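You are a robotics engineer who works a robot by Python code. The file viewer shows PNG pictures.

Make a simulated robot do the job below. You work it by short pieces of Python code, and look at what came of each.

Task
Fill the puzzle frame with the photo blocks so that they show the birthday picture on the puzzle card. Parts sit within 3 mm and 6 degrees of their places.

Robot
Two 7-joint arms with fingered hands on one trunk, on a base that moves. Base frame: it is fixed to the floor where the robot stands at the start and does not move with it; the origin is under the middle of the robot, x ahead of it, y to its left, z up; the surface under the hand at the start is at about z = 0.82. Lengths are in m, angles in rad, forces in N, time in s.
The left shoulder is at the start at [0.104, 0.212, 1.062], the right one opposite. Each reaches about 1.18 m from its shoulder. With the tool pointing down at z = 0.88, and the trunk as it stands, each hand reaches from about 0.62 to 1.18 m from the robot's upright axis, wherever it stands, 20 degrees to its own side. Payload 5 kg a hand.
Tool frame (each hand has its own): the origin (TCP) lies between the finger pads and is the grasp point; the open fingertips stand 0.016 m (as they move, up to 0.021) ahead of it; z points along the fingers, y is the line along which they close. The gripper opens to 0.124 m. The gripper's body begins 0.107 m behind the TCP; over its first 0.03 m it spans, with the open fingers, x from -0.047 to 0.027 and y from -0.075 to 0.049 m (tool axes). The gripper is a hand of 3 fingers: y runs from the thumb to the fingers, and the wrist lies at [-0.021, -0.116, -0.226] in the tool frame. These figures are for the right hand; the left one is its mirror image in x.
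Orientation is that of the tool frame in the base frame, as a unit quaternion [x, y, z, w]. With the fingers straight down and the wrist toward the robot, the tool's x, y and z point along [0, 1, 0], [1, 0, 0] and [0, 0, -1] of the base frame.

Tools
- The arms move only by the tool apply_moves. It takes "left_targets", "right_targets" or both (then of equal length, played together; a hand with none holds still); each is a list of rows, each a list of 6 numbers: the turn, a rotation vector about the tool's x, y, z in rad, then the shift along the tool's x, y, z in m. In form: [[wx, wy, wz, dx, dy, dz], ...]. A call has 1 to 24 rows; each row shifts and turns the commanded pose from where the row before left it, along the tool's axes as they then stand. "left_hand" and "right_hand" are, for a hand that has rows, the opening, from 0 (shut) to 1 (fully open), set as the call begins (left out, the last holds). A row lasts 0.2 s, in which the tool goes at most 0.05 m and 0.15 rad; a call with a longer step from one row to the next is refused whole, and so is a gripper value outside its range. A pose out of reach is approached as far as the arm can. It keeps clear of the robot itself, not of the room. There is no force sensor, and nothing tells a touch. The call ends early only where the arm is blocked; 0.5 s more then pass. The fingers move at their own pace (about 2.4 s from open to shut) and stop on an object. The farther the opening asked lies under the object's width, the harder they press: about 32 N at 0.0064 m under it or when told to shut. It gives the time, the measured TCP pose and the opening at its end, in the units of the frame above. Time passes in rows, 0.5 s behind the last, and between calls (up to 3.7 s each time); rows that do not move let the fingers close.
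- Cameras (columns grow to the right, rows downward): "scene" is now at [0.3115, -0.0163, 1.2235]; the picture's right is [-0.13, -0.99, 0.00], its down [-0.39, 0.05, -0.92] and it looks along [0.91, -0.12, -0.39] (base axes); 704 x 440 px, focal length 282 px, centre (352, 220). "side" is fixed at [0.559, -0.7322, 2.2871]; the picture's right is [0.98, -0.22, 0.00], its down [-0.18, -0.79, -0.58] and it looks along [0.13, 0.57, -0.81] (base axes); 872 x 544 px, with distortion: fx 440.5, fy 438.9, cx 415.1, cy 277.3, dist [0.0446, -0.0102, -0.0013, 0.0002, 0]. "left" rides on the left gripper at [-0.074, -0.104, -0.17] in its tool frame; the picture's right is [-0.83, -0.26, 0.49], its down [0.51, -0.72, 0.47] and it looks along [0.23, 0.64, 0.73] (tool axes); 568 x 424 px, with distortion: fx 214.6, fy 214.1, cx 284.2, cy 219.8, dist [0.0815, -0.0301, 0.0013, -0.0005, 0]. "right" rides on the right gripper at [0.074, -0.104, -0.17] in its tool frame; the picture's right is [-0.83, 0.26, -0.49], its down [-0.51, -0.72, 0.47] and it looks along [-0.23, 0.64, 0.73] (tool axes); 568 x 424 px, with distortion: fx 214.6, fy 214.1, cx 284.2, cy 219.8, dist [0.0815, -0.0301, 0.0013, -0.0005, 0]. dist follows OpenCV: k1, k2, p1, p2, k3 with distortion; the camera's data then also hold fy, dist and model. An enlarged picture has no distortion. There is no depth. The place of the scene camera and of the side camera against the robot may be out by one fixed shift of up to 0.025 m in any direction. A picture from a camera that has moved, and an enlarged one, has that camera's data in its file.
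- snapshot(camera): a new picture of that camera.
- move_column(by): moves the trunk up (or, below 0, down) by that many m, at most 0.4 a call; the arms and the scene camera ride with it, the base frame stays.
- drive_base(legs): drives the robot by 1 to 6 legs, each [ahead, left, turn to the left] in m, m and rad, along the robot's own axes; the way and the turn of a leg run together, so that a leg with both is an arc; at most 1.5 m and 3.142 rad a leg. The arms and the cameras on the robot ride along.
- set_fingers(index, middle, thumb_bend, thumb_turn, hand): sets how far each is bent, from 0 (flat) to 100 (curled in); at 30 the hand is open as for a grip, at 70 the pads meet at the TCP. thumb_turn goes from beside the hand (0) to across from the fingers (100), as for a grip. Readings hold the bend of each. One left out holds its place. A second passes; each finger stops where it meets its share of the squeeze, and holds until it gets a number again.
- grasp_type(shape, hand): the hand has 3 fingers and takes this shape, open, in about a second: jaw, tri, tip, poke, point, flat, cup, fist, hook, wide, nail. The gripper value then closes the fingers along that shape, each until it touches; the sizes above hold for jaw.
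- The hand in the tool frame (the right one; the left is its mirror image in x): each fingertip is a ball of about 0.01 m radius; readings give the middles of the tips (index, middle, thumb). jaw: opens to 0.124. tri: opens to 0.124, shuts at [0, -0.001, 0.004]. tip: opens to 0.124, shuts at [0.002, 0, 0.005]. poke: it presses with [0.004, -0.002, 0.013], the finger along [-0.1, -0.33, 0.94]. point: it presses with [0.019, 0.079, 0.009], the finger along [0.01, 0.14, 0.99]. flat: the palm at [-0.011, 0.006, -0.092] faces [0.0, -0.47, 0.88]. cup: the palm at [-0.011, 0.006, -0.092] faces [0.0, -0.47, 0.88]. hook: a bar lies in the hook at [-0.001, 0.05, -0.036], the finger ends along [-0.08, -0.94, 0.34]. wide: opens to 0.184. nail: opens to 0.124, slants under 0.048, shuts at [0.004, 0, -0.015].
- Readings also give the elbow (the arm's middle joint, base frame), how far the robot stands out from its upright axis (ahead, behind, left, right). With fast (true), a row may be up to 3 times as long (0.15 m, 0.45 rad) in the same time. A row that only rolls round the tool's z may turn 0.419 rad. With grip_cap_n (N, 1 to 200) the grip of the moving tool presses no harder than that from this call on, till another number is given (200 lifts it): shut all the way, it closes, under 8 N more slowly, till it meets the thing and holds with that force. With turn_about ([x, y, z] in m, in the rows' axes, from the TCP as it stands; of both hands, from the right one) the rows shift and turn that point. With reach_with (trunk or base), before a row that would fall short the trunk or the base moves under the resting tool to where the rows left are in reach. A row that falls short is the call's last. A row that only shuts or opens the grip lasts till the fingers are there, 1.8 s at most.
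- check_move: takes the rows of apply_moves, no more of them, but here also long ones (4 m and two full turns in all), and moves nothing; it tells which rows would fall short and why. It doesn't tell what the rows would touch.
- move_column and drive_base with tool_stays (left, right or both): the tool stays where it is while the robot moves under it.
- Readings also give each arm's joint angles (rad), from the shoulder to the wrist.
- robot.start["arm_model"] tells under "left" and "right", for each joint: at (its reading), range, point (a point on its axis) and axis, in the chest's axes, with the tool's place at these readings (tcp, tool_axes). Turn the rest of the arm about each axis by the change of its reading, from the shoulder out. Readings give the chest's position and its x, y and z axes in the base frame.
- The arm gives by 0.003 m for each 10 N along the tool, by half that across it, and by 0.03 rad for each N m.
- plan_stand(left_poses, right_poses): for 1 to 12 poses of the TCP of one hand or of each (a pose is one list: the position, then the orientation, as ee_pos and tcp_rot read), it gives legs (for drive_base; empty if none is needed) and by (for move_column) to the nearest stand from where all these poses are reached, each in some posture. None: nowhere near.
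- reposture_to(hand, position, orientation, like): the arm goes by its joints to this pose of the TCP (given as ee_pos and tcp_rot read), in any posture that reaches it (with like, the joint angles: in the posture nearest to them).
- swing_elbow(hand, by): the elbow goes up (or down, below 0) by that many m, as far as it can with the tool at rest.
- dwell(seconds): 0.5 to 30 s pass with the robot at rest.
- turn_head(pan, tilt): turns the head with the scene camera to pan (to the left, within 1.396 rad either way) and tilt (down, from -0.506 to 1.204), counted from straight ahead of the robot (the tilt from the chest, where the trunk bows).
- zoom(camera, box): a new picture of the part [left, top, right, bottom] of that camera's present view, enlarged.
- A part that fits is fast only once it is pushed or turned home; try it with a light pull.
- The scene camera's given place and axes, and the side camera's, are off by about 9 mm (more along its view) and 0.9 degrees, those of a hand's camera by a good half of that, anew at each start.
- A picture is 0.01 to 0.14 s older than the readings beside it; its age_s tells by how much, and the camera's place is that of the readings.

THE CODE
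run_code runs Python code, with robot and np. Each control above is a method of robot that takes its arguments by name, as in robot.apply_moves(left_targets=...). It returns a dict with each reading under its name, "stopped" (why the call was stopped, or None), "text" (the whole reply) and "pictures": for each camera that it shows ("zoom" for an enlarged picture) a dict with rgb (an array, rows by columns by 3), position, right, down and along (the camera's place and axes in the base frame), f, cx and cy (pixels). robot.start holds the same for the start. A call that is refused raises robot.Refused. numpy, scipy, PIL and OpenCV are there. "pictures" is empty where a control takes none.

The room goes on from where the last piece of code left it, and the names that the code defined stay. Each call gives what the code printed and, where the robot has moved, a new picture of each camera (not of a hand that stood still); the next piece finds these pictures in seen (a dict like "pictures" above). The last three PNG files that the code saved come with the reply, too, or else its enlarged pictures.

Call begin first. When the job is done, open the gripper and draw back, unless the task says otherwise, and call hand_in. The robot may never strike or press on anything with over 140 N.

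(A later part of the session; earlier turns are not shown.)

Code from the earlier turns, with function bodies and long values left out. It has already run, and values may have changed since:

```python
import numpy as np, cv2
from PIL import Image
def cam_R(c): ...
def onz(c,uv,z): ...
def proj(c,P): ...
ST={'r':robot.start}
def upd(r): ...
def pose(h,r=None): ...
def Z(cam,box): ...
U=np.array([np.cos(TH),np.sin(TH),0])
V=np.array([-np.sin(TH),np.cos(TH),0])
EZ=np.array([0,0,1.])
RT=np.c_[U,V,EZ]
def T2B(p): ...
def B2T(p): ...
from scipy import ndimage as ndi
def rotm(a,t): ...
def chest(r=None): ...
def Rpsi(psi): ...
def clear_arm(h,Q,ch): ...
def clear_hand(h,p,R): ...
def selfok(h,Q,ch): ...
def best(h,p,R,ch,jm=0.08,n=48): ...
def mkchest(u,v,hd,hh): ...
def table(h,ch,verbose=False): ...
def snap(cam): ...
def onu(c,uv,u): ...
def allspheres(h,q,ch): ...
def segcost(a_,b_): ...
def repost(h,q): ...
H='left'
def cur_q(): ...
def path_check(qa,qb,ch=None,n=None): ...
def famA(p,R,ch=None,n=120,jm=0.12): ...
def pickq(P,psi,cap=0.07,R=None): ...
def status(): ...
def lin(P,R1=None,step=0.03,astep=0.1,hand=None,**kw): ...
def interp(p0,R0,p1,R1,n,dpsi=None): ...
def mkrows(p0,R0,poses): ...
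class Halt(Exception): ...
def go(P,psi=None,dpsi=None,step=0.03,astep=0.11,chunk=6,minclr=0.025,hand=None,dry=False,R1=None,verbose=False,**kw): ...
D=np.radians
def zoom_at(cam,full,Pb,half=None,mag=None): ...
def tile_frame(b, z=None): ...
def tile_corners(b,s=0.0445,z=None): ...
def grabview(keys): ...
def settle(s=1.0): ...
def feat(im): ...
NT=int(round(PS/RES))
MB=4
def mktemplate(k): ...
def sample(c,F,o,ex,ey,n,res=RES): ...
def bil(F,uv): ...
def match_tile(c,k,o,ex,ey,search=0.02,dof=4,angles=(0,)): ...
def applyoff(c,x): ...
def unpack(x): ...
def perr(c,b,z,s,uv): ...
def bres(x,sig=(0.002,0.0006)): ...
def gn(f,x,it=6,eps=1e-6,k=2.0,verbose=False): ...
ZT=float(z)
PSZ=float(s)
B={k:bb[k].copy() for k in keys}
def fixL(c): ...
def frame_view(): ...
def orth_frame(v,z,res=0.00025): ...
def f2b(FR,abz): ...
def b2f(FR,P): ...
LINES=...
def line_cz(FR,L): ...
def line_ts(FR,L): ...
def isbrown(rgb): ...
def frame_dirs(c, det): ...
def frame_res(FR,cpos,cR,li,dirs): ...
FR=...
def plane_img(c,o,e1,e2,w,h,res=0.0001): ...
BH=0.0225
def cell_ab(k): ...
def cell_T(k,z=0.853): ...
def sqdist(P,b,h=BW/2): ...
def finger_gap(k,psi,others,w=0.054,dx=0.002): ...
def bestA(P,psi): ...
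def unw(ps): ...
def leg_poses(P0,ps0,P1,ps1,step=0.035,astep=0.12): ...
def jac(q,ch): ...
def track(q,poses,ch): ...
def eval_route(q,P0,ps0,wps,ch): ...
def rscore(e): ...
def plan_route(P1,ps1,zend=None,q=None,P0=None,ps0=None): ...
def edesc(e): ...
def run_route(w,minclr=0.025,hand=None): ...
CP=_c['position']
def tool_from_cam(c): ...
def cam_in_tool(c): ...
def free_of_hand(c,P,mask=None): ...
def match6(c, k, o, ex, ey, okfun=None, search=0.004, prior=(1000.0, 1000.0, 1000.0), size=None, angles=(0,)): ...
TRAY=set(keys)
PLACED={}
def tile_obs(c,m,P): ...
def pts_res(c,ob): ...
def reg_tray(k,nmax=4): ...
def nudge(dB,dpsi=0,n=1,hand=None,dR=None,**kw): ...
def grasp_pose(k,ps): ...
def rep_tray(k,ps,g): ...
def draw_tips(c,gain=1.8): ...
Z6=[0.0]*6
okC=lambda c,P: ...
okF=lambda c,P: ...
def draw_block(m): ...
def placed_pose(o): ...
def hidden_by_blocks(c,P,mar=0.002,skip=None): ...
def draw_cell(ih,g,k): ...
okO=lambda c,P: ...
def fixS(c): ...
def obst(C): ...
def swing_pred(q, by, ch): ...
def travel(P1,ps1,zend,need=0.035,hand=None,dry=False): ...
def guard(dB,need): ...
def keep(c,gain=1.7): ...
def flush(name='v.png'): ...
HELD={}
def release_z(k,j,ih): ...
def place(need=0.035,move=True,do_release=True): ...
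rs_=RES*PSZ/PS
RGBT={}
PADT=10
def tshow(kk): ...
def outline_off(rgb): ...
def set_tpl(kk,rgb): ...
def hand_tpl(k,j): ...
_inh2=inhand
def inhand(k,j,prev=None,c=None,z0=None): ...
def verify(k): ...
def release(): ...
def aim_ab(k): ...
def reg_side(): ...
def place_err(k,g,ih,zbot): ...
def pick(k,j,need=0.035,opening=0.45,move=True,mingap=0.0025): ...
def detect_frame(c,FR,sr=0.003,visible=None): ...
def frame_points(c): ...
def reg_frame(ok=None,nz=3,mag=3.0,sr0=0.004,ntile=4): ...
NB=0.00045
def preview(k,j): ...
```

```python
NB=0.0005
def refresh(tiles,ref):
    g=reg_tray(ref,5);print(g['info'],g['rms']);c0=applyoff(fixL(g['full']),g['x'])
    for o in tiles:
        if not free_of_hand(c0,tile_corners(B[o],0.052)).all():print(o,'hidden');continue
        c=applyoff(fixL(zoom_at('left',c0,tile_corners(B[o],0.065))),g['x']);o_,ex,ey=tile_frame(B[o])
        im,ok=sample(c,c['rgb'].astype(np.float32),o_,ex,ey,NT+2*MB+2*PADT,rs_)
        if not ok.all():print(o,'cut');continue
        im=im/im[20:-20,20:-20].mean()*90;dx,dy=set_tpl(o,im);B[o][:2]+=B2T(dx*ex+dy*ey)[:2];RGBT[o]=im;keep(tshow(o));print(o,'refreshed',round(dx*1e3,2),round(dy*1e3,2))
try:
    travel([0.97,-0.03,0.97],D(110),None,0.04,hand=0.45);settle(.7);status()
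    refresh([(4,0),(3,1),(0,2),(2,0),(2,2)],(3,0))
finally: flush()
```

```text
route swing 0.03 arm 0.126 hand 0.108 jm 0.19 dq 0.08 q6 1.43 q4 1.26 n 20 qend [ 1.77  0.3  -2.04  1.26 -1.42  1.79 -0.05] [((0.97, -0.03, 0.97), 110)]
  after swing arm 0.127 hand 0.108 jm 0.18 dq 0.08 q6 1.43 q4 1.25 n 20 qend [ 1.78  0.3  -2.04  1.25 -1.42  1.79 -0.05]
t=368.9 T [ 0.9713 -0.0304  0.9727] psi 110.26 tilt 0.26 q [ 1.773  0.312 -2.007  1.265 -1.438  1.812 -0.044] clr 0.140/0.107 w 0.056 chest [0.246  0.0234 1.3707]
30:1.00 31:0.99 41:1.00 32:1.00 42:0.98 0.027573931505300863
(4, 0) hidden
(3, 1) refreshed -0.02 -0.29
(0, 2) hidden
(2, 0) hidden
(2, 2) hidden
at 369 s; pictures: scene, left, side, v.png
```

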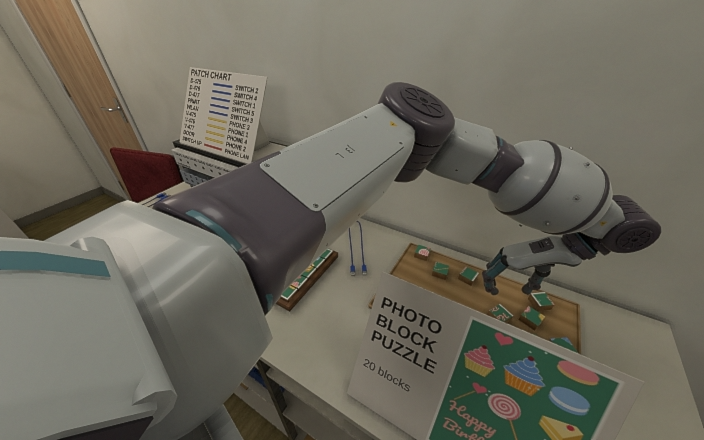

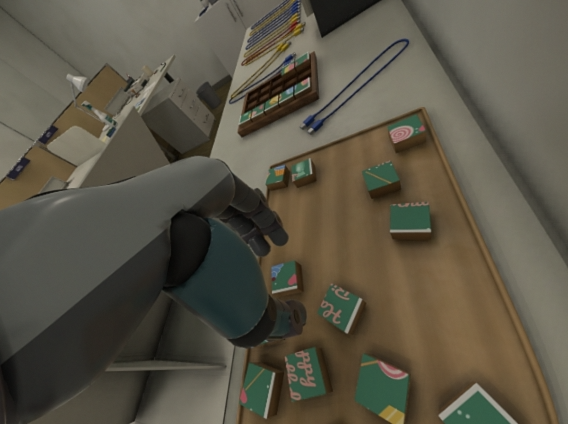

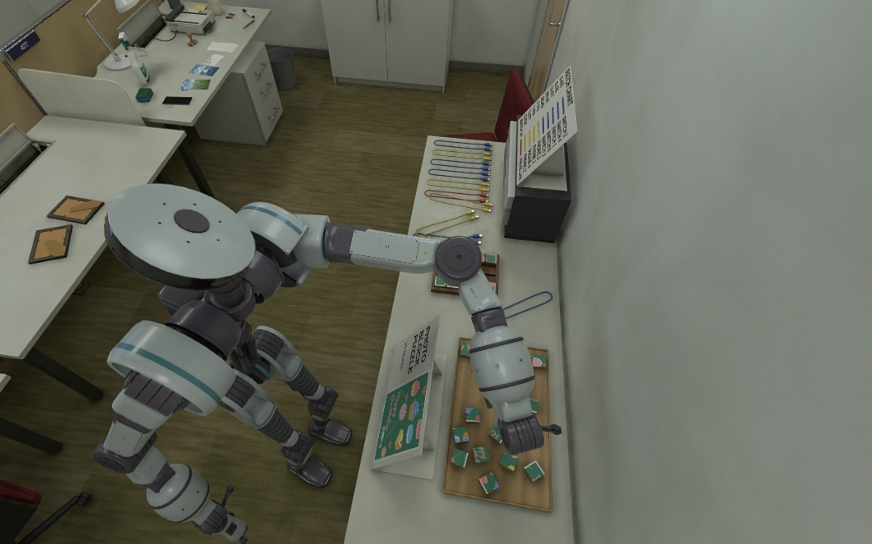

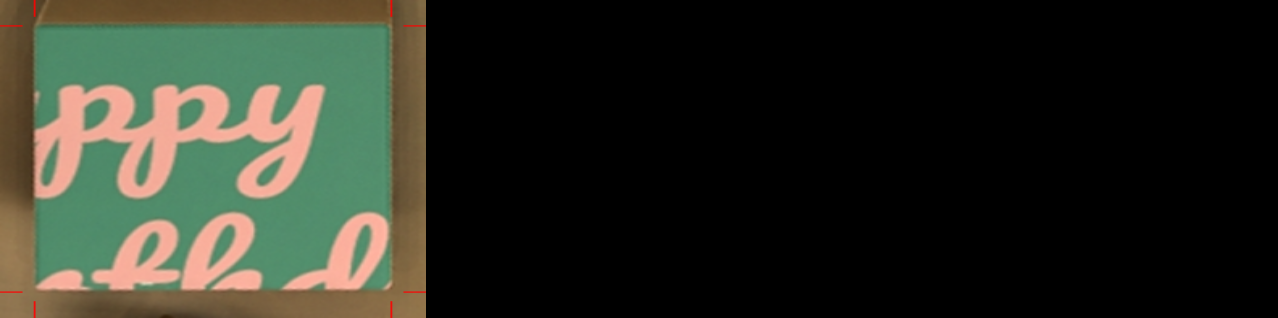

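```python
try:
    travel([0.96,-0.13,0.99],D(100),None,0.04);settle(.7);status()
    refresh([(4,0),(0,2),(2,0),(2,2)],(2,2))
    pick((3,0),3);place()
finally: flush()
```

```text
route swing 0 arm 0.149 hand 0.115 jm 0.17 dq 0.06 q6 1.83 q4 1.16 n 3 qend [ 1.78  0.13 -1.99  1.16 -1.47  1.84 -0.16] [((0.96, -0.13, 0.99), 100)]
t=370.8 T [ 0.9595 -0.1289  0.9903] psi 100.16 tilt 0.49 q [ 1.773  0.136 -1.984  1.159 -1.468  1.85  -0.154] clr 0.148/0.131 w 0.056 chest [0.2461 0.0234 1.3707]
22:0.99 40:1.00 30:0.99 02:0.99 41:0.99 0.030551199190908953
(4, 0) refreshed 0.1 -0.03
(0, 2) refreshed -0.31 -0.16
(2, 0) hidden
(2, 2) refreshed 0.17 -0.06
PICK (3, 0) psi 148 gaps [(17, (0, 1)), (21, (2, 2)), (42, (3, 1))]
route swing 0 arm 0.057 hand 0.065 jm 0.18 dq 0.12 q6 1.65 q4 0.75 n 33 qend [ 1.55  0.17 -1.98  0.75 -1.2   1.75  0.25] [((0.9, 0.4, 0.95), 100), ((0.99, -0.04, 0.95), 148), ((0.99, -0.04, 0.9), 148)]
30:1.00 41:1.00 32:0.99 42:0.98 rms 0.03 true-read [-0.9  1.5  1.4] to go [  1.8  -0.3 -43.2] rot [ 0.18 -0.    0.29] tgt [-0.0024 -0.0165]
30:0.99 41:1.00 32:0.99 rms 0.03 true-read [-0.3  1.3  0.7] to go [ -0.3  -0.4 -21.4] rot [0.19 0.04 0.3 ] tgt [-0.0058 -0.017 ]
30:1.00 41:0.99 32:0.99 rms 0.03 true-read [-0.4  0.7  2. ] to go [-0.3 -0.7 -0.2] rot [ 0.16 -0.01  0.28] tgt [ 0.0068 -0.0198]
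t=384.8 T [ 0.9909 -0.0403  0.8488] psi 148.16 tilt 0.26 q [ 1.525  0.183 -1.913  0.756 -1.269  1.772  0.26 ] clr 0.059/0.065 w 0.0558 chest [0.2466 0.0227 1.3709]
inhand 0.991 o [ 3.   -2.03 -1.29] rot [ 0.32 -0.01  0.81] bias 0.3 tipsmid -2.4 w 38.2
inhand 0.994 o [ 2.98 -2.01 -1.25] rot [0.34 0.3  0.83] bias 0.3 tipsmid -2.4 w 38.2
PLACE (3, 0) psi 270
route swing 0 arm 0.056 hand 0.065 jm 0.16 dq 0.10 q6 1.15 q4 0.90 n 27 qend [ 1.53  1.56 -2.05  1.24 -0.6   1.15  1.03] [((0.99, -0.04, 0.95), 148), ((0.8, 0.65, 0.95), 270), ((0.8, 0.65, 0.9), 270)]
inhand 0.993 o [ 3.27 -2.58 -1.12] rot [-0.2   0.36  0.25] bias 0.3 tipsmid -2.9 w 38.3
   release at 0.8380 deep
   off a -0.97 b 0.06 z 0.8733 rot [0.2 0.2 0. ] | edges 24/22 med 0.06 n10:-0.07 tiles 43:0.96 00:0.98 [0.09, 0.03] sd [0.12 0.19 0.28]
   off a 0.23 b 0.21 z 0.8505 rot [0.3 0.2 0. ] | edges 25/33 med 0.05 n10:0.02 tiles 43:0.95 00:0.98 [0.0, 0.03] sd [0.12 0.16 0.24]
inhand 0.993 o [ 3.53 -2.61 -1.29] rot [0.08 0.3  0.88] bias 0.3 tipsmid -2.7 w 38.6
   off a 0.58 b 0.33 z 0.8459 rot [0.  0.2 0.6] | edges 19/34 med 0.06 n11:-0.07 tiles 43:0.95 00:0.98 [0.07, 0.02] sd [0.15 0.16 0.24]
inhand 0.993 o [ 3.57 -2.71 -1.46] rot [0.17 1.11 0.74] bias 0.3 tipsmid -3.5 w 39.2
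   off a 0.07 b 0.15 z 0.8392 rot [-0.3  0.9  0.5] | edges 9/19 med 0.05 n7:-0.00 tiles 43:0.95 00:0.98 [0.04, 0.06] sd [0.2  0.19 0.26]
t=404.5 T [0.7974 0.6496 0.8592] psi -89.91 tilt 0.16 q [ 1.417  1.583 -1.894  1.264 -0.621  1.154  1.058] clr 0.094/0.126 w 0.0392 chest [0.2518 0.0208 1.3655]
   edges 33/68 med 0.06 n26:-0.03 tiles 43:0.97 [0.08] sd [0.25 0.23 0.41]
   placed (3, 0) score 0.993 vis 0.81 off [ 0.42 -0.53] z 0.8556 rot [ 0.23 -0.14  0.14]
at 409 s; pictures: scene, left, side, v.png
```

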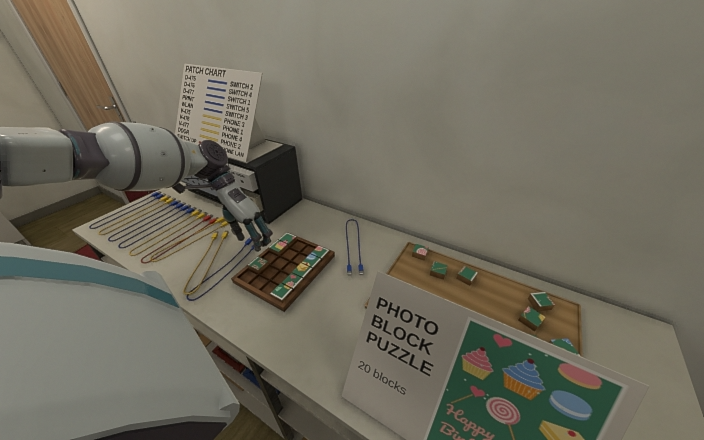

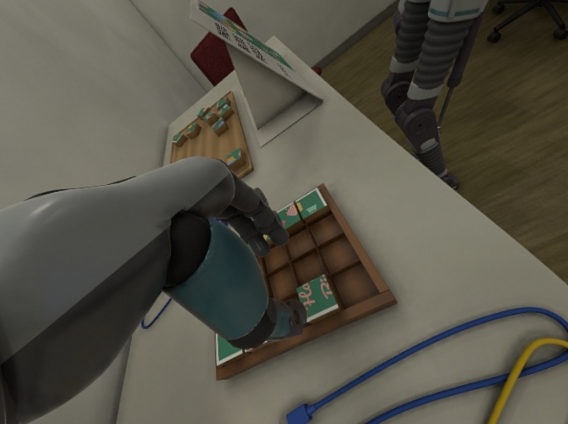

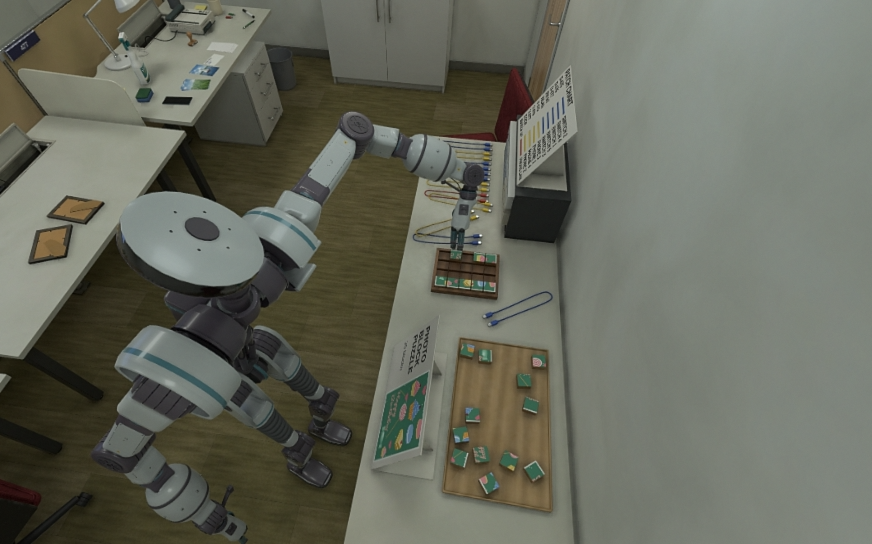

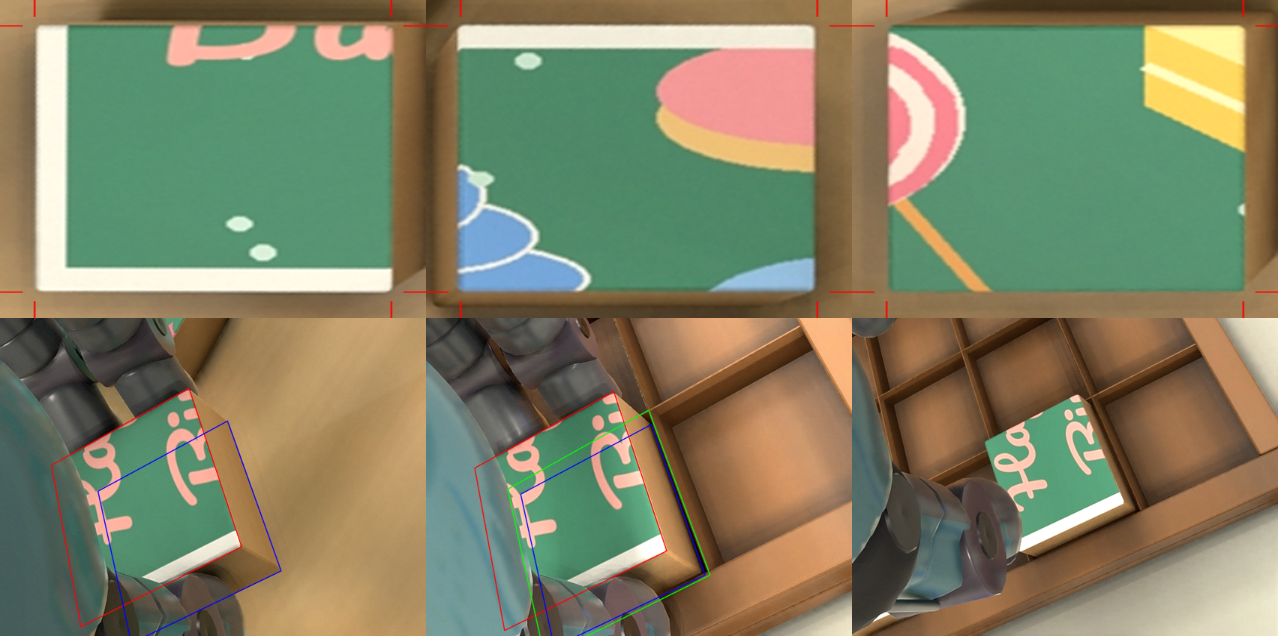

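```python
try:
    pick((4,0),1);place()
finally: flush()
for k_,j_ in (((0,1),2),((0,2),0),((0,2),3),((4,1),0),((4,1),3),((4,2),0),((4,2),3)):preview(k_,j_)
```

```text
PICK (4, 0) psi 36 gaps [(25, (2, 2)), (70, (0, 2)), (96, (3, 1))]
route swing -0.03 arm 0.088 hand 0.051 jm 0.26 dq 0.11 q6 1.24 q4 1.06 n 38 qend [ 1.73  0.15 -2.16  1.06 -1.99  1.24 -1.08] [((0.9, 0.4, 0.95), 153), ((1.1, -0.14, 0.95), 36), ((1.1, -0.14, 0.9), 36)]
  after swing arm 0.087 hand 0.051 jm 0.19 dq 0.11 q6 1.30 q4 1.11 n 38 qend [ 1.72  0.18 -2.07  1.11 -2.07  1.3  -1.09]
40:1.00 rms 0.04 true-read [-1.5  2.3  1.6] to go [  2.   -3.1 -45.2] rot [ 0.23 -0.   -0.28] tgt [ 0.0036 -0.005 ]
40:0.99 rms 0.07 true-read [-1.1  2.7  0.8] to go [  1.6   0.6 -21.6] rot [ 0.32 -0.   -0.22] tgt [ 0.004  -0.0036]
40:0.99 rms 0.04 true-read [-1.4  2.8  1.4] to go [1.  0.1 0.8] rot [ 0.08 -0.1  -0.01] tgt [ 0.0009 -0.0028]
t=427.1 T [ 1.0983 -0.1408  0.8484] psi 36.38 tilt 0.26 q [ 1.625  0.145 -2.079  1.007 -2.059  1.262 -1.124] clr 0.081/0.050 w 0.056 chest [0.2486 0.0224 1.3693]
inhand 0.992 o [ 1.33 -2.23 -2.28] rot [ 0.13  0.01 -0.52] bias 0.1 tipsmid -2.0 w 38.7
inhand 0.993 o [ 1.29 -2.25 -2.17] rot [-0.05  0.55 -0.5 ] bias 0.1 tipsmid -2.0 w 38.7
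PLACE (4, 0) psi 90
route swing 0 arm 0.087 hand 0.052 jm 0.18 dq 0.08 q6 1.34 q4 1.13 n 32 qend [ 1.95  1.73 -2.39  1.91 -2.4   1.39 -0.83] [((1.1, -0.14, 0.95), 36), ((0.97, 0.33, 0.95), 90), ((0.75, 0.66, 0.95), 90), ((0.75, 0.66, 0.9), 90)]
inhand 0.982 o [ 1.46 -2.3  -3.11] rot [ 0.56  0.16 -1.22] bias 0.1 tipsmid -2.0 w 38.8
   release at 0.8398 deep
   off a -0.98 b -0.61 z 0.8739 rot [ 0.6 -0.2 -1.2] | edges 81/78 med 0.06 n0:0.00 tiles 30:0.98 10:0.99 00:0.99 [0.22, 0.3, 0.08] sd [0.09 0.11 0.17]
   off a 1.40 b -0.29 z 0.8569 rot [-0.1 -0.  -0.2] | edges 65/67 med 0.06 n0:0.00 tiles 30:0.98 10:0.99 00:0.99 [0.27, 0.31, 0.06] sd [0.07 0.11 0.17]
inhand 0.991 o [ 1.3  -2.57 -3.7 ] rot [ 0.89  0.42 -1.25] bias 0.1 tipsmid -2.0 w 38.8
   off a 0.43 b -0.64 z 0.8463 rot [ 0.3 -0.2 -0.2] | edges 50/74 med 0.05 n0:0.00 tiles 30:0.98 10:0.99 00:0.99 [0.27, 0.34, 0.11] sd [0.06 0.1  0.17]
inhand 0.992 o [ 1.13 -3.7  -5.38] rot [-3.51  1.15 -0.95] bias 0.1 tipsmid -2.0 w 39.8
   off a -0.07 b -0.12 z 0.8436 rot [-4.2 -0.9  0.1] | edges 45/68 med 0.06 n0:0.00 tiles 30:0.98 10:0.99 00:0.99 [0.28, 0.3, 0.09] sd [0.06 0.1  0.17]
inhand 0.993 o [ 0.59 -4.12 -5.92] rot [-4.04  2.34 -1.04] bias 0.1 tipsmid -2.9 w 40.9
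   off a 0.08 b -0.09 z 0.8449 rot [-1.  -0.9 -0.3] | edges 62/68 med 0.06 n0:0.00 tiles 30:0.98 10:0.99 00:0.99 [0.29, 0.31, 0.08] sd [0.06 0.09 0.16]
inhand 0.992 o [ 0.4  -4.47 -5.77] rot [-4.84  3.15 -1.29] bias 0.1 tipsmid -3.2 w 41.6
   off a -0.10 b 0.42 z 0.8446 rot [-1.3 -0.8 -0.3] | edges 52/77 med 0.05 n0:0.00 tiles 30:0.98 10:0.99 00:0.99 [0.24, 0.33, 0.09] sd [0.06 0.09 0.18]
inhand 0.992 o [ 0.35 -4.99 -5.61] rot [-5.67  3.73 -1.53] bias 0.1 tipsmid -4.5 w 41.5
   off a -0.34 b 1.10 z 0.8441 rot [-1.6 -0.6 -0.2] | edges 62/68 med 0.05 n0:0.00 tiles 30:0.98 10:0.99 00:0.99 [0.24, 0.28, 0.09] sd [0.06 0.09 0.17]
Traceback (most recent call last):
  File "code60", line 3, in <module>
    pick((4,0),1);place()
                  ~~~~~^^
  File "code48", line 107, in place
    if ih['score']<0.9 or abs(ih['rv']).max()>5:raise Halt('block slipped')
                                                ^^^^^^^^^^^^^^^^^^^^^^^^^^^
Halt: block slipped
at 451 s; pictures: scene, left, side, v.png
```

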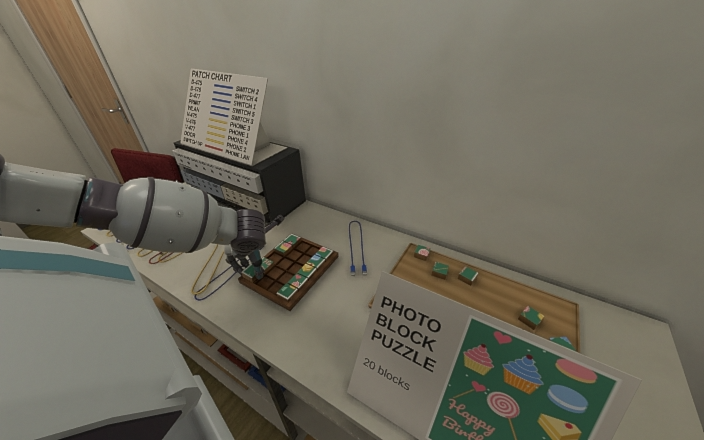

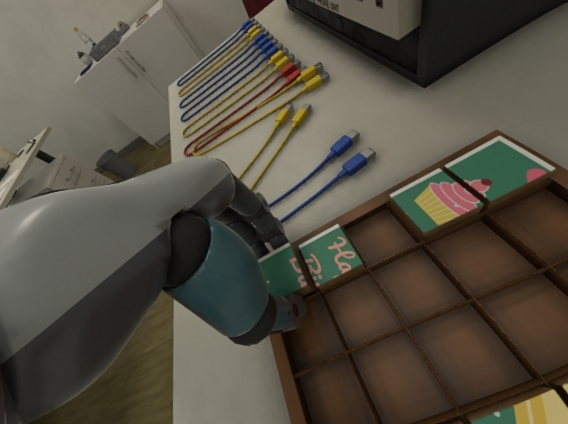

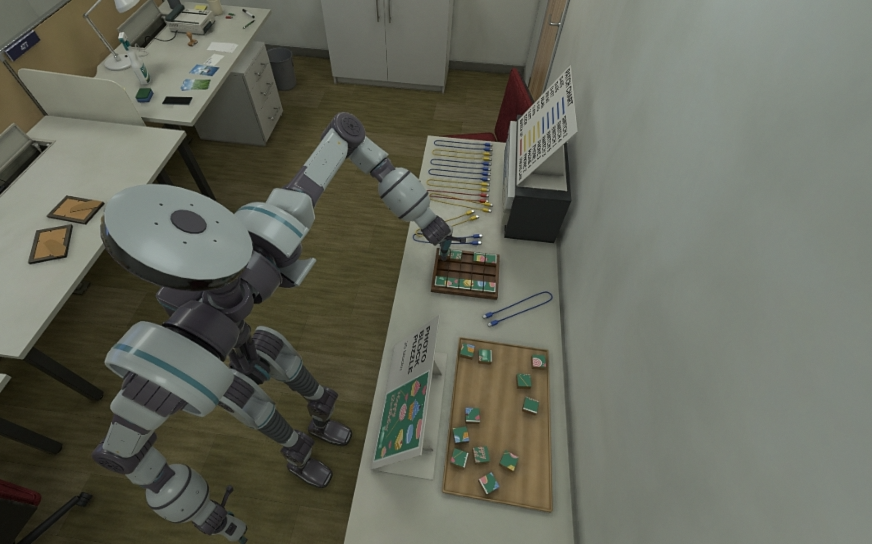

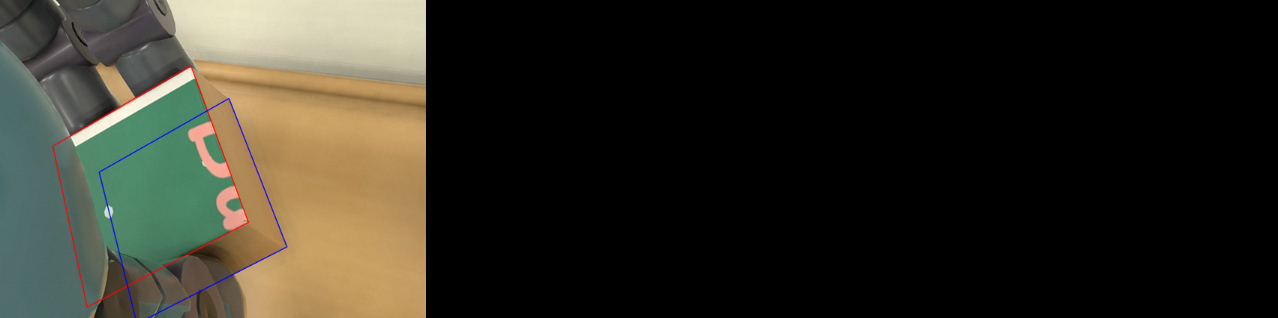

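```python
c_st=Z('left',[240,225,240+112,225+84]);keep(c_st,2.2)
nudge([0,0,0.012],n=3);nudge([0,0,0.025],n=2);settle(.6);status()
ih=HELD['ih']=inhand((4,0),1,prev=HELD['ih']);keep(draw_block(ih));print(ST['r']['left_fingertips'])
g=reg_frame();print(g['txt']);cs_,FS=reg_side();keep(cs_)
flush()
```

```text
t=454.1 T [0.7517 0.6569 0.8842] psi 88.18 tilt 6.48 q [ 1.696  1.792 -2.103  1.937 -2.321  1.281 -0.908] clr 0.188/0.215 w 0.0387 chest [0.2459 0.0226 1.3709]
inhand 0.992 o [ 0.75 -3.53 -4.39] rot [-4.01  2.61 -1.03] bias 0.1 tipsmid -2.7 w 38.7
[[-0.0091, 0.0271, 0.0052], [0.016, 0.0276, 0.0051], [-0.0001, -0.0328, 0.0042]]
edges 84/83 med 0.05 n0:0.00 tiles 30:0.98 10:0.99 00:0.99 [0.21, 0.28, 0.09] sd [0.08 0.11 0.18]
side: frame shift [ 0.13 -0.32  0.07] n 166 med 0.15
at 454 s; pictures: scene, left, side, v.png
```

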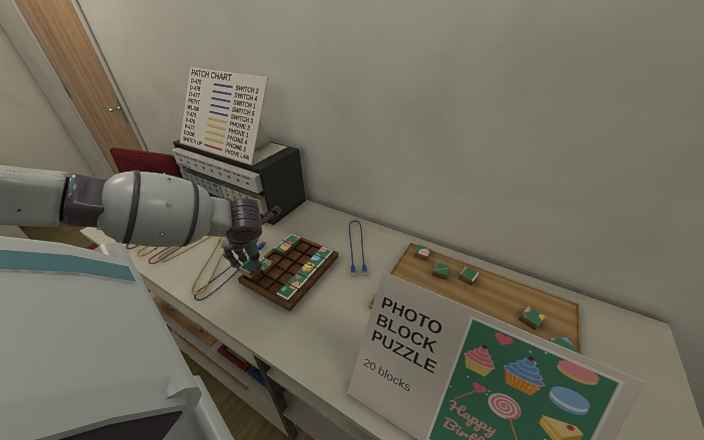

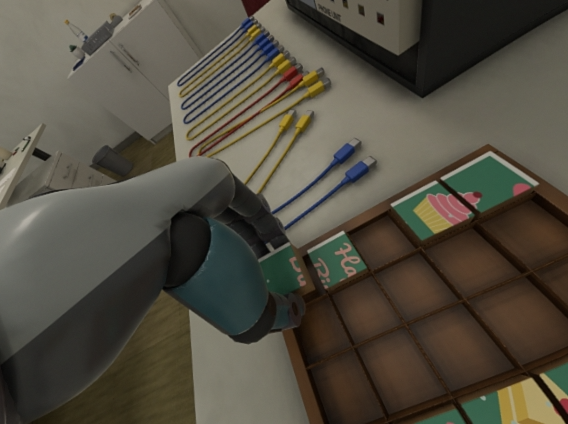

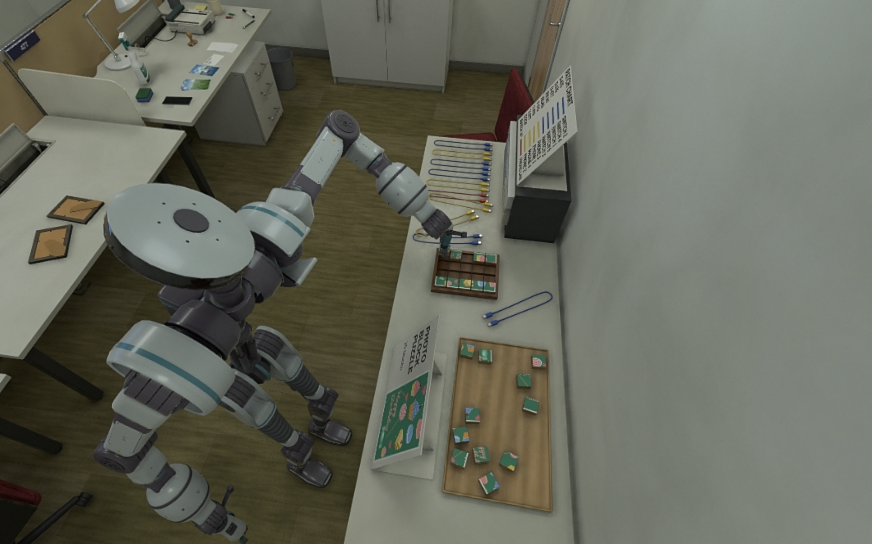

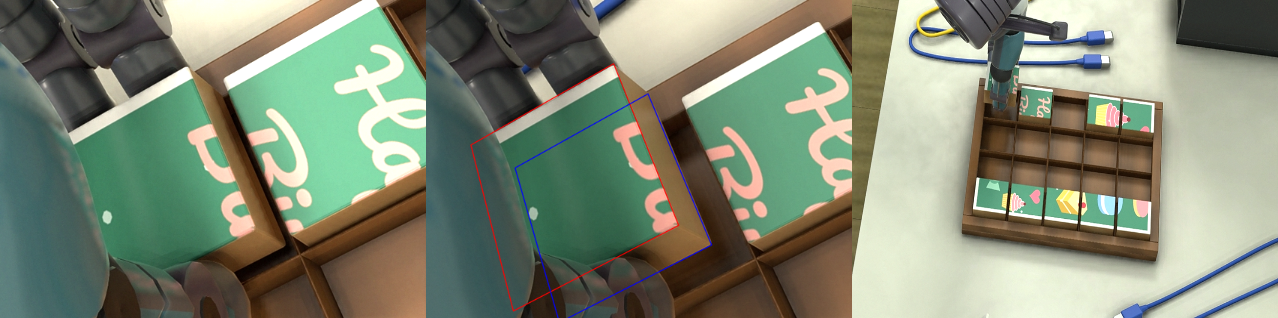

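```python
def inhand(k,j,prev=None,c=None,z0=None):
    import io,contextlib
    pv=None if prev is None else dict(o=prev['ofree'],R=prev['R'])
    with contextlib.redirect_stdout(io.StringIO()): m=_inh2(k,j,pv,c)
    if m['score']<=0.5: print('inhand FAILED');return m
    m['ofree']=m['o'].copy();v=m['o']-CP;v=v/v[2]
    if z0 is not None: m['z0'],m['zf0'],m['rv0']=z0,m['o'][2],m['rv'].copy()
    else: m['z0'],m['zf0'],m['rv0']=prev['z0'],prev['zf0'],prev['rv0']
    o=m['o']+v*(m['z0']-m['o'][2]);m['drift']=m['ofree'][2]-m['zf0']
    t=np.array(ST['r']['left_fingertips']);ym=((t[0,1]+t[1,1])/2+t[2,1])/2
    zt=(ym+0.00055-(o[1]+0.006*m['R'][1,2]))/v[1]
    m['o']=o+v*(0.15*m['drift']+0.2*zt)
    print('inhand %.3f o'%m['score'],(m['o']*1e3).round(2),'rot',m['rv'].round(1),'dz size %.1f tips %.1f w %.1f'%(m['drift']*1e3,zt*1e3,ST['r']['left_grip_width']*1e3))
    return m
def aim_ab(k):
    ab=cell_ab(k).copy();s=0.0005
    if k[0]==0:ab[0]-=s
    if k[0]==4:ab[0]+=s
    if k[1]==0:ab[1]-=s
    if k[1]==3:ab[1]+=s
    return ab
def okhold(ih): return ih['score']>0.9 and abs(ih['rv']).max()<5 and abs(ih['rv']-ih['rv0'])[:2].max()<2.5 and abs(ih['drift'])<0.003
def place(need=0.035,move=True,do_release=True):
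    k,j,ih=HELD['k'],HELD['j'],HELD['ih'];ps=unw(j*np.pi/2+FR[2]);R=Rpsi(ps);print('PLACE',k,'psi %.0f'%np.degrees(ps))
    P=B2T(T2B(cell_T(k))-R@ih['o']);P[2]=0.895
    if move: travel(P,ps,0.858,need)
    settle(.7);ih=HELD['ih']=inhand(k,j,prev=ih)
    if not okhold(ih):raise Halt('block slipped')
    zr,drop=release_z(k,j,ih);print('   release at %.4f'%zr,'next to a neighbour' if drop else 'deep')
    near=any((k[0]+a,k[1]+b) in PLACED for a in(-1,0,1) for b in(-1,0,1))
    stages=([0.858] if near else [0.851])+([zr] if drop else [0.8455])
    g=reg_frame()
    for si,zs in enumerate(stages):
        d,dR,e,w=place_err(k,g,ih,zs)
        if max(g['sd'][:2])>0.6 or np.linalg.norm(d[:2])>0.008:raise Halt('frame not registered')
        guard(d,need-0.008)
        nudge(d,dR=dR if abs(w).max()>0.4 else None,n=3 if abs(d[2])>.006 else 2);settle(.5)
        tol=0.0012 if si==0 else (0.0005 if drop else 0.0007)
        for it in range(8):
            g=reg_frame()
            if si>0: ih=HELD['ih']=inhand(k,j,prev=ih)
            d,dR,e,w=place_err(k,g,ih,zs)
            if not okhold(ih):nudge([0,0,0.012],n=2);raise Halt('block slipped')
            if max(abs(e[:2]))<tol and abs(w[2])<0.7 and (abs(d[2])<0.0012 or si==0):break
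            nudge(d*.7,dR=dR if abs(w).max()>0.5 else None,n=2);settle(.5)
        else: raise Halt('could not align')
    if not drop:
        rv=ih['rv'].copy();d,dR,e,w=place_err(k,g,ih,max(zr,0.8385));nudge(d*[.7,.7,1],n=3);settle(.5)
        g=reg_frame();ih2=inhand(k,j,prev=ih);d,dR,e,w=place_err(k,g,ih2,zr)
        if abs(ih2['rv']-rv)[:2].max()>1.8 or not okhold(ih2):
            keep(ih2['c']);nudge([0,0,0.012],n=2);HELD['ih']=ih2;raise Halt('block touched something; lifted again')
        ih=HELD['ih']=ih2
    keep(draw_cell(ih,g,k));status()
    if do_release: release()
def reg_any(near,nmax=4,ok=None):
    ok=ok or okF
    full=snap('left');c0=fixL(full);obs=[];info=[]
    for o in sorted(TRAY,key=lambda o:np.linalg.norm(B[o][:2]-near)):
        if len(obs)>=nmax:break
        if not ok(c0,tile_corners(B[o],0.05)).all():continue
        c=fixL(zoom_at('left',c0,tile_corners(B[o],0.07)));m=match6(c,o,*tile_frame(B[o]),okfun=ok,search=0.007,prior=(2,.5,.5));info.append('%d%d:%.2f'%(*o,m['score']))
        if m['score']>0.94: obs.append(tile_obs(c,m,np.r_[[tile_frame(B[o])[0]],tile_corners(B[o],PSZ)]))
    if not obs: raise Halt('no tiles seen')
    x,rs,J=gn(lambda x:np.concatenate([pts_res(applyoff(c0,x),ob) for ob in obs]+[x/np.repeat([.002,.0015],3)]),np.zeros(6),6,k=1.5)
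    c1_=applyoff(c0,x);p,R=tool_from_cam(c1_);return dict(p=p,R=R,x=x,c=c1_,info=' '.join(info))
def putdown(uv,ps):
    k,j,ih=HELD['k'],HELD['j'],HELD['ih'];yaw=ps-j*np.pi/2
    travel([*uv,0.895],ps,0.849,0.035);settle(.7)
    for zb in (0.842,0.8305):
        g=reg_any(np.array(uv));Rb=g['R']@ih['R'];bot=g['p']+g['R']@(ih['o']+BH*ih['R'][:,2])
        dR=rotm([0,0,1],yaw)@np.c_[-V,-U,-EZ]@Rb.T;d=T2B([*uv,zb])-(g['p']+dR@(bot-g['p']));print(g['info'],B2T(bot),B2T(d))
        guard(d,0.03);nudge(d,dR=dR,n=4);settle(.5)
    upd(robot.apply_moves(left_targets=[Z6]*4,left_hand=0.45));nudge([0,0,0.015],n=2);nudge([0,0,0.07],n=3)
    go(B2T(pose(H)[0]),ps);settle(.6)
    g=reg_any(np.array(uv),ok=okO);b=np.r_[uv,yaw];c=applyoff(fixL(zoom_at('left',g['c'],tile_corners(b,0.075))),g['x'])
    m=match6(c,k,*tile_frame(b),okfun=okO,search=0.006,prior=(2,.5,.5),angles=(-.05,0,.05));keep(c)
    T=B2T(onz(c,m['uv'][:1],ZT)[0]);up=-B2T(m['R'][:,1]);B[k]=np.r_[T[:2],np.arctan2(up[1],up[0])];TRAY.add(k);HELD.clear();print('down',m['score'],B[k],m['o'][2])
ih=HELD['ih'];ih.update(z0=-0.0029,zf0=ih['ofree'][2],rv0=ih['rv']);HELD['ih']=inhand((4,0),1,prev=ih)
try:
    go(B2T(pose(H)[0])+[0,0,0.05],D(90));putdown((0.99,0.14),D(90))
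finally: flush()
```

```text
inhand 0.991 o [ 1.45 -2.67 -2.86] rot [-4.   2.6 -1. ] dz size 0.0 tips 0.2 w 38.7
route swing -0.03 arm 0.075 hand 0.119 jm 0.31 dq 0.08 q6 1.57 q4 1.44 n 23 qend [ 1.67  0.57 -2.11  1.44 -1.82  1.59 -0.36] [((0.75, 0.66, 0.95), 90), ((0.97, 0.33, 0.95), 90), ((0.99, 0.14, 0.95), 90), ((0.99, 0.14, 0.9), 90)]
  after swing arm 0.074 hand 0.119 jm 0.29 dq 0.08 q6 1.57 q4 1.45 n 23 qend [ 1.67  0.58 -2.09  1.45 -1.83  1.6  -0.36]
32:1.00 41:1.00 21:1.00 [0.9894 0.1384 0.8771] [-0.0003  0.0031 -0.0351]
32:1.00 41:1.00 21:1.00 [0.9897 0.1408 0.8425] [ 0.0003 -0.0008 -0.012 ]
down 0.994672417640686 [ 0.9917  0.1384 -0.0086] 0.8522687561108487
at 474 s; pictures: scene, left, side, v.png
```

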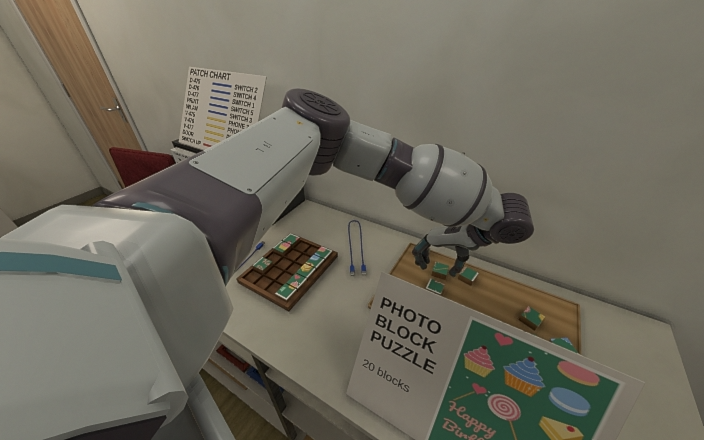

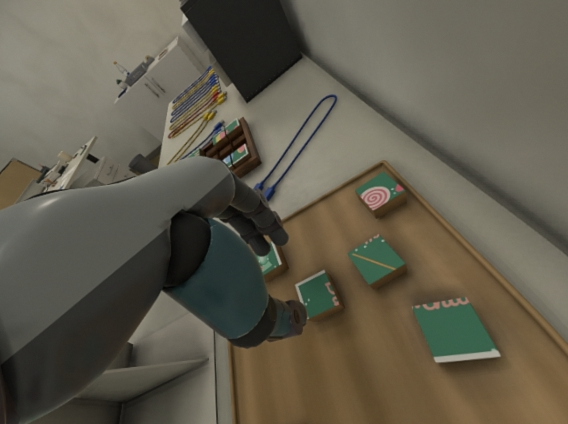

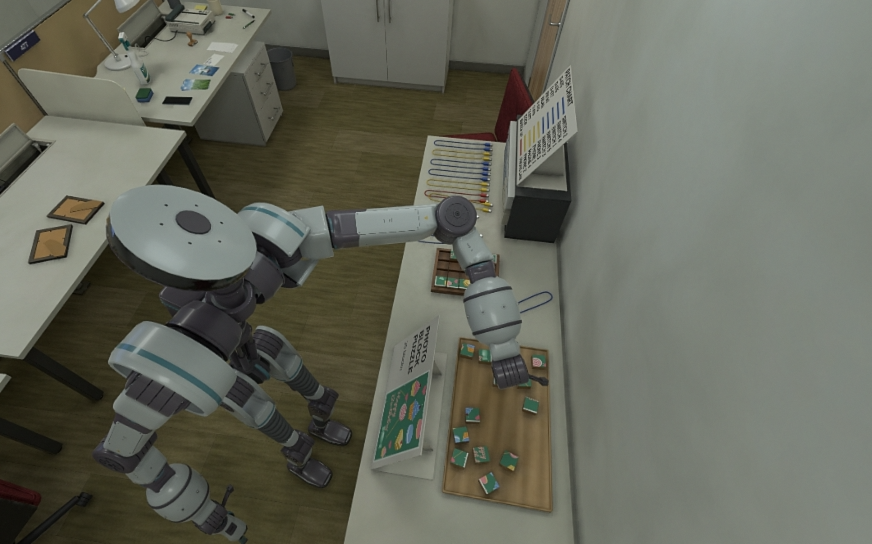

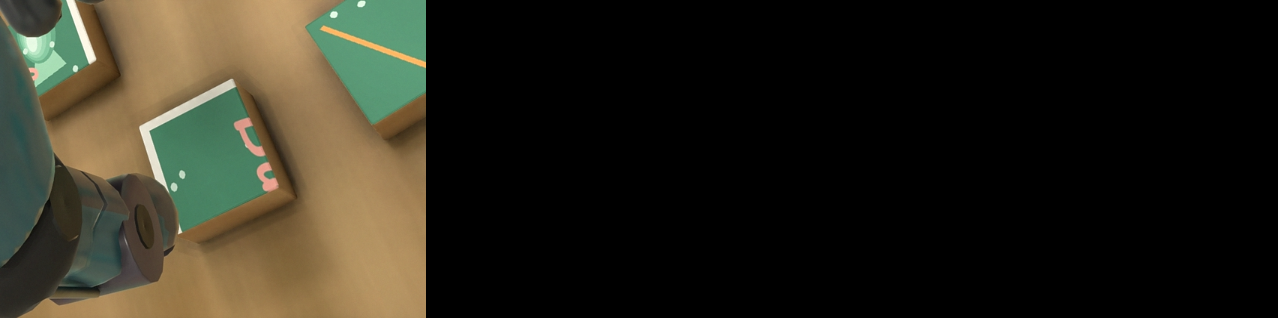

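```python
try:
    pick((4,0),1);place()
finally: flush()
for k_,j_ in (((0,1),2),((0,2),0),((0,2),3),((4,1),0),((4,1),3),((4,2),0),((4,2),3)):preview(k_,j_)
```

```text
PICK (4, 0) psi 90 gaps [(17, (4, 2)), (35, (3, 2)), (72, (4, 1))]
route swing 0 arm 0.068 hand 0.116 jm 0.25 dq 0.03 q6 1.64 q4 1.43 n 6 qend [ 1.63  0.59 -2.02  1.43 -1.88  1.64 -0.39] [((0.99, 0.14, 0.95), 90), ((0.99, 0.14, 0.95), 90), ((0.99, 0.14, 0.9), 90)]
40:0.99 32:1.00 41:1.00 21:1.00 rms 0.02 true-read [-0.8  0.7  2.2] to go [  1.7   1.6 -46.6] rot [-0.03 -0.22  0.21] tgt [-0.0193 -0.0414]
40:0.99 32:1.00 41:1.00 rms 0.03 true-read [-0.4 -1.   1.8] to go [ -1.4   0.7 -21.9] rot [ 0.33 -0.05 -0.33] tgt [-0.0133 -0.0208]
40:0.99 32:1.00 41:1.00 rms 0.03 true-read [-1.2 -0.4  2.2] to go [ 0.1 -1.6 -0.8] rot [ 0.33  0.02 -0.33] tgt [-0.0218 -0.0118]
40:0.99 32:1.00 41:1.00 rms 0.03 true-read [-0.3 -0.5  1.7] to go [0.6 0.2 0.2] rot [ 0.36  0.03 -0.32] tgt [-0.0303  0.0054]
t=482.9 T [0.9934 0.1387 0.8487] psi 89.87 tilt 0.23 q [ 1.632  0.6   -2.018  1.442 -1.873  1.635 -0.379] clr 0.068/0.116 w 0.0552 chest [0.2475 0.0225 1.3685]
inhand 0.985 o [ 1.48 -2.05 -1.67] rot [-0.   0.8 -0.1] dz size 0.0 tips 0.0 w 38.7
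inhand 0.988 o [ 1.48 -2.04 -1.67] rot [-0.1  0.9 -0.1] dz size 0.1 tips -0.0 w 38.7
PLACE (4, 0) psi 90
route swing 0 arm 0.087 hand 0.115 jm 0.25 dq 0.07 q6 1.38 q4 1.53 n 24 qend [ 1.85  1.71 -2.3   1.91 -2.38  1.38 -0.82] [((0.99, 0.14, 0.95), 90), ((0.97, 0.33, 0.95), 90), ((0.75, 0.66, 0.95), 90), ((0.75, 0.66, 0.9), 90)]
inhand 0.985 o [ 1.72 -1.93 -1.68] rot [ 0.1 -0.3 -1. ] dz size -0.6 tips 0.4 w 38.2
   release at 0.8385 deep
   off a 2.32 b -0.39 z 0.8740 rot [ 0.1  0.1 -1.1] | edges 82/76 med 0.06 n0:0.00 tiles 30:0.98 10:0.99 00:0.99 [0.24, 0.28, 0.11] sd [0.09 0.12 0.17]
   off a 1.07 b 0.66 z 0.8573 rot [ 0.2  0.  -0.4] | edges 76/71 med 0.06 n0:0.00 tiles 30:0.98 10:0.99 00:0.99 [0.27, 0.33, 0.11] sd [0.07 0.1  0.16]
inhand 0.992 o [ 2.06 -1.82 -1.79] rot [ 0.6 -0.2 -0.6] dz size -1.2 tips 0.3 w 38.5
   off a -0.03 b 0.20 z 0.8461 rot [ 0.7 -0.1  0. ] | edges 50/74 med 0.07 n0:0.00 tiles 30:0.98 10:0.99 00:0.99 [0.24, 0.3, 0.06] sd [0.06 0.1  0.17]
inhand 0.992 o [ 2.11 -2.07 -1.88] rot [-0.3  2.5 -0.7] dz size -0.8 tips -0.4 w 38.8
   off a -0.30 b 0.70 z 0.8398 rot [-0.3 -2.8 -0.1] | edges 43/69 med 0.06 n0:0.00 tiles 30:0.99 10:0.99 00:0.99 [0.27, 0.34, 0.07] sd [0.06 0.1  0.21]
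Traceback (most recent call last):
  File "code63", line 3, in <module>
    pick((4,0),1);place()
                  ~~~~~^^
  File "code62", line 52, in place
    keep(ih2['c']);nudge([0,0,0.012],n=2);HELD['ih']=ih2;raise Halt('block touched something; lifted again')
                                                         ^^^^^^^^^^^^^^^^^^^^^^^^^^^^^^^^^^^^^^^^^^^^^^^^^^^
Halt: block touched something; lifted again
at 501 s; pictures: scene, left, side, v.png
```

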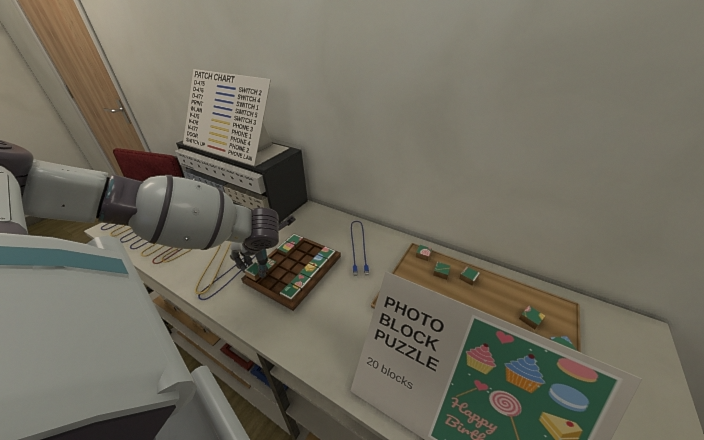

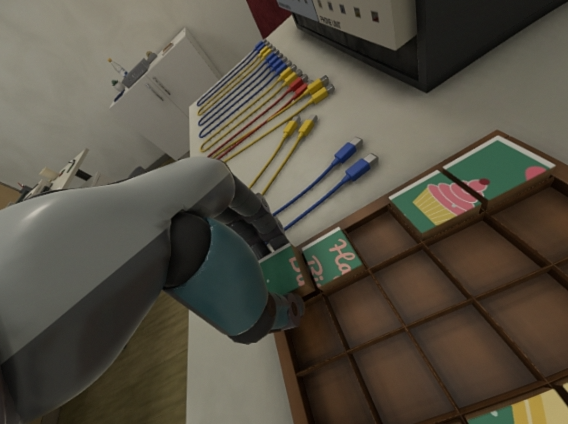

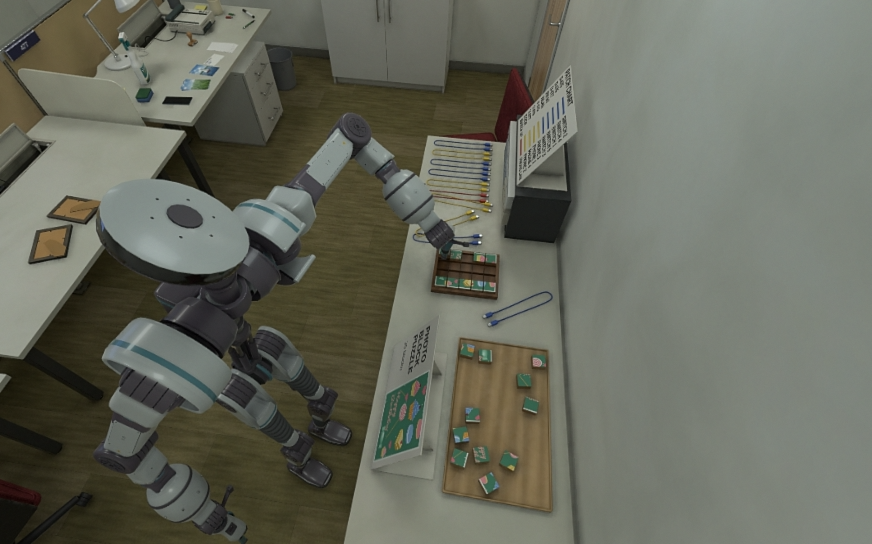

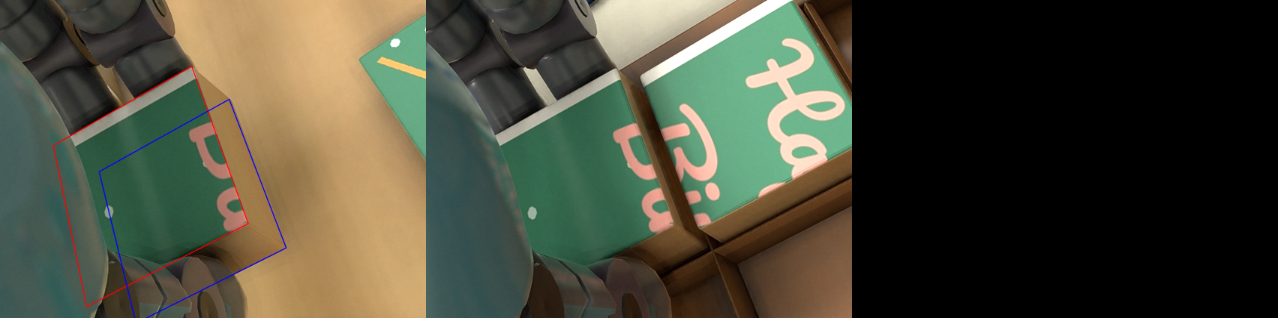

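```python
settle(.5);ih=inhand((4,0),1,prev=HELD['ih']);ih['rv0']=ih['rv'].copy();HELD['ih']=ih
Image.fromarray(cv2.resize(draw_block(ih),None,fx=1.8,fy=1.8)).save('v.png')
g=reg_frame();d,dR,e,w=place_err((4,0),g,ih,0.8455);status()
```

```text
inhand 0.991 o [ 2.06 -1.82 -1.82] rot [ 0.6  1.3 -0.2] dz size -1.1 tips 0.1 w 38.8
   off a -0.51 b 0.92 z 0.8503 rot [ 0.5 -1.5  1. ] | edges 55/82 med 0.07 n0:0.00 tiles 30:0.98 10:0.99 00:0.99 [0.29, 0.33, 0.1] sd [0.07 0.1  0.16]
t=501.6 T [0.7543 0.6558 0.8708] psi 88.70 tilt 0.26 q [ 1.726  1.693 -2.222  1.902 -2.374  1.367 -0.827] clr 0.165/0.213 w 0.0388 chest [0.2386 0.0246 1.3773]
at 502 s; pictures: scene, side, v.png
```

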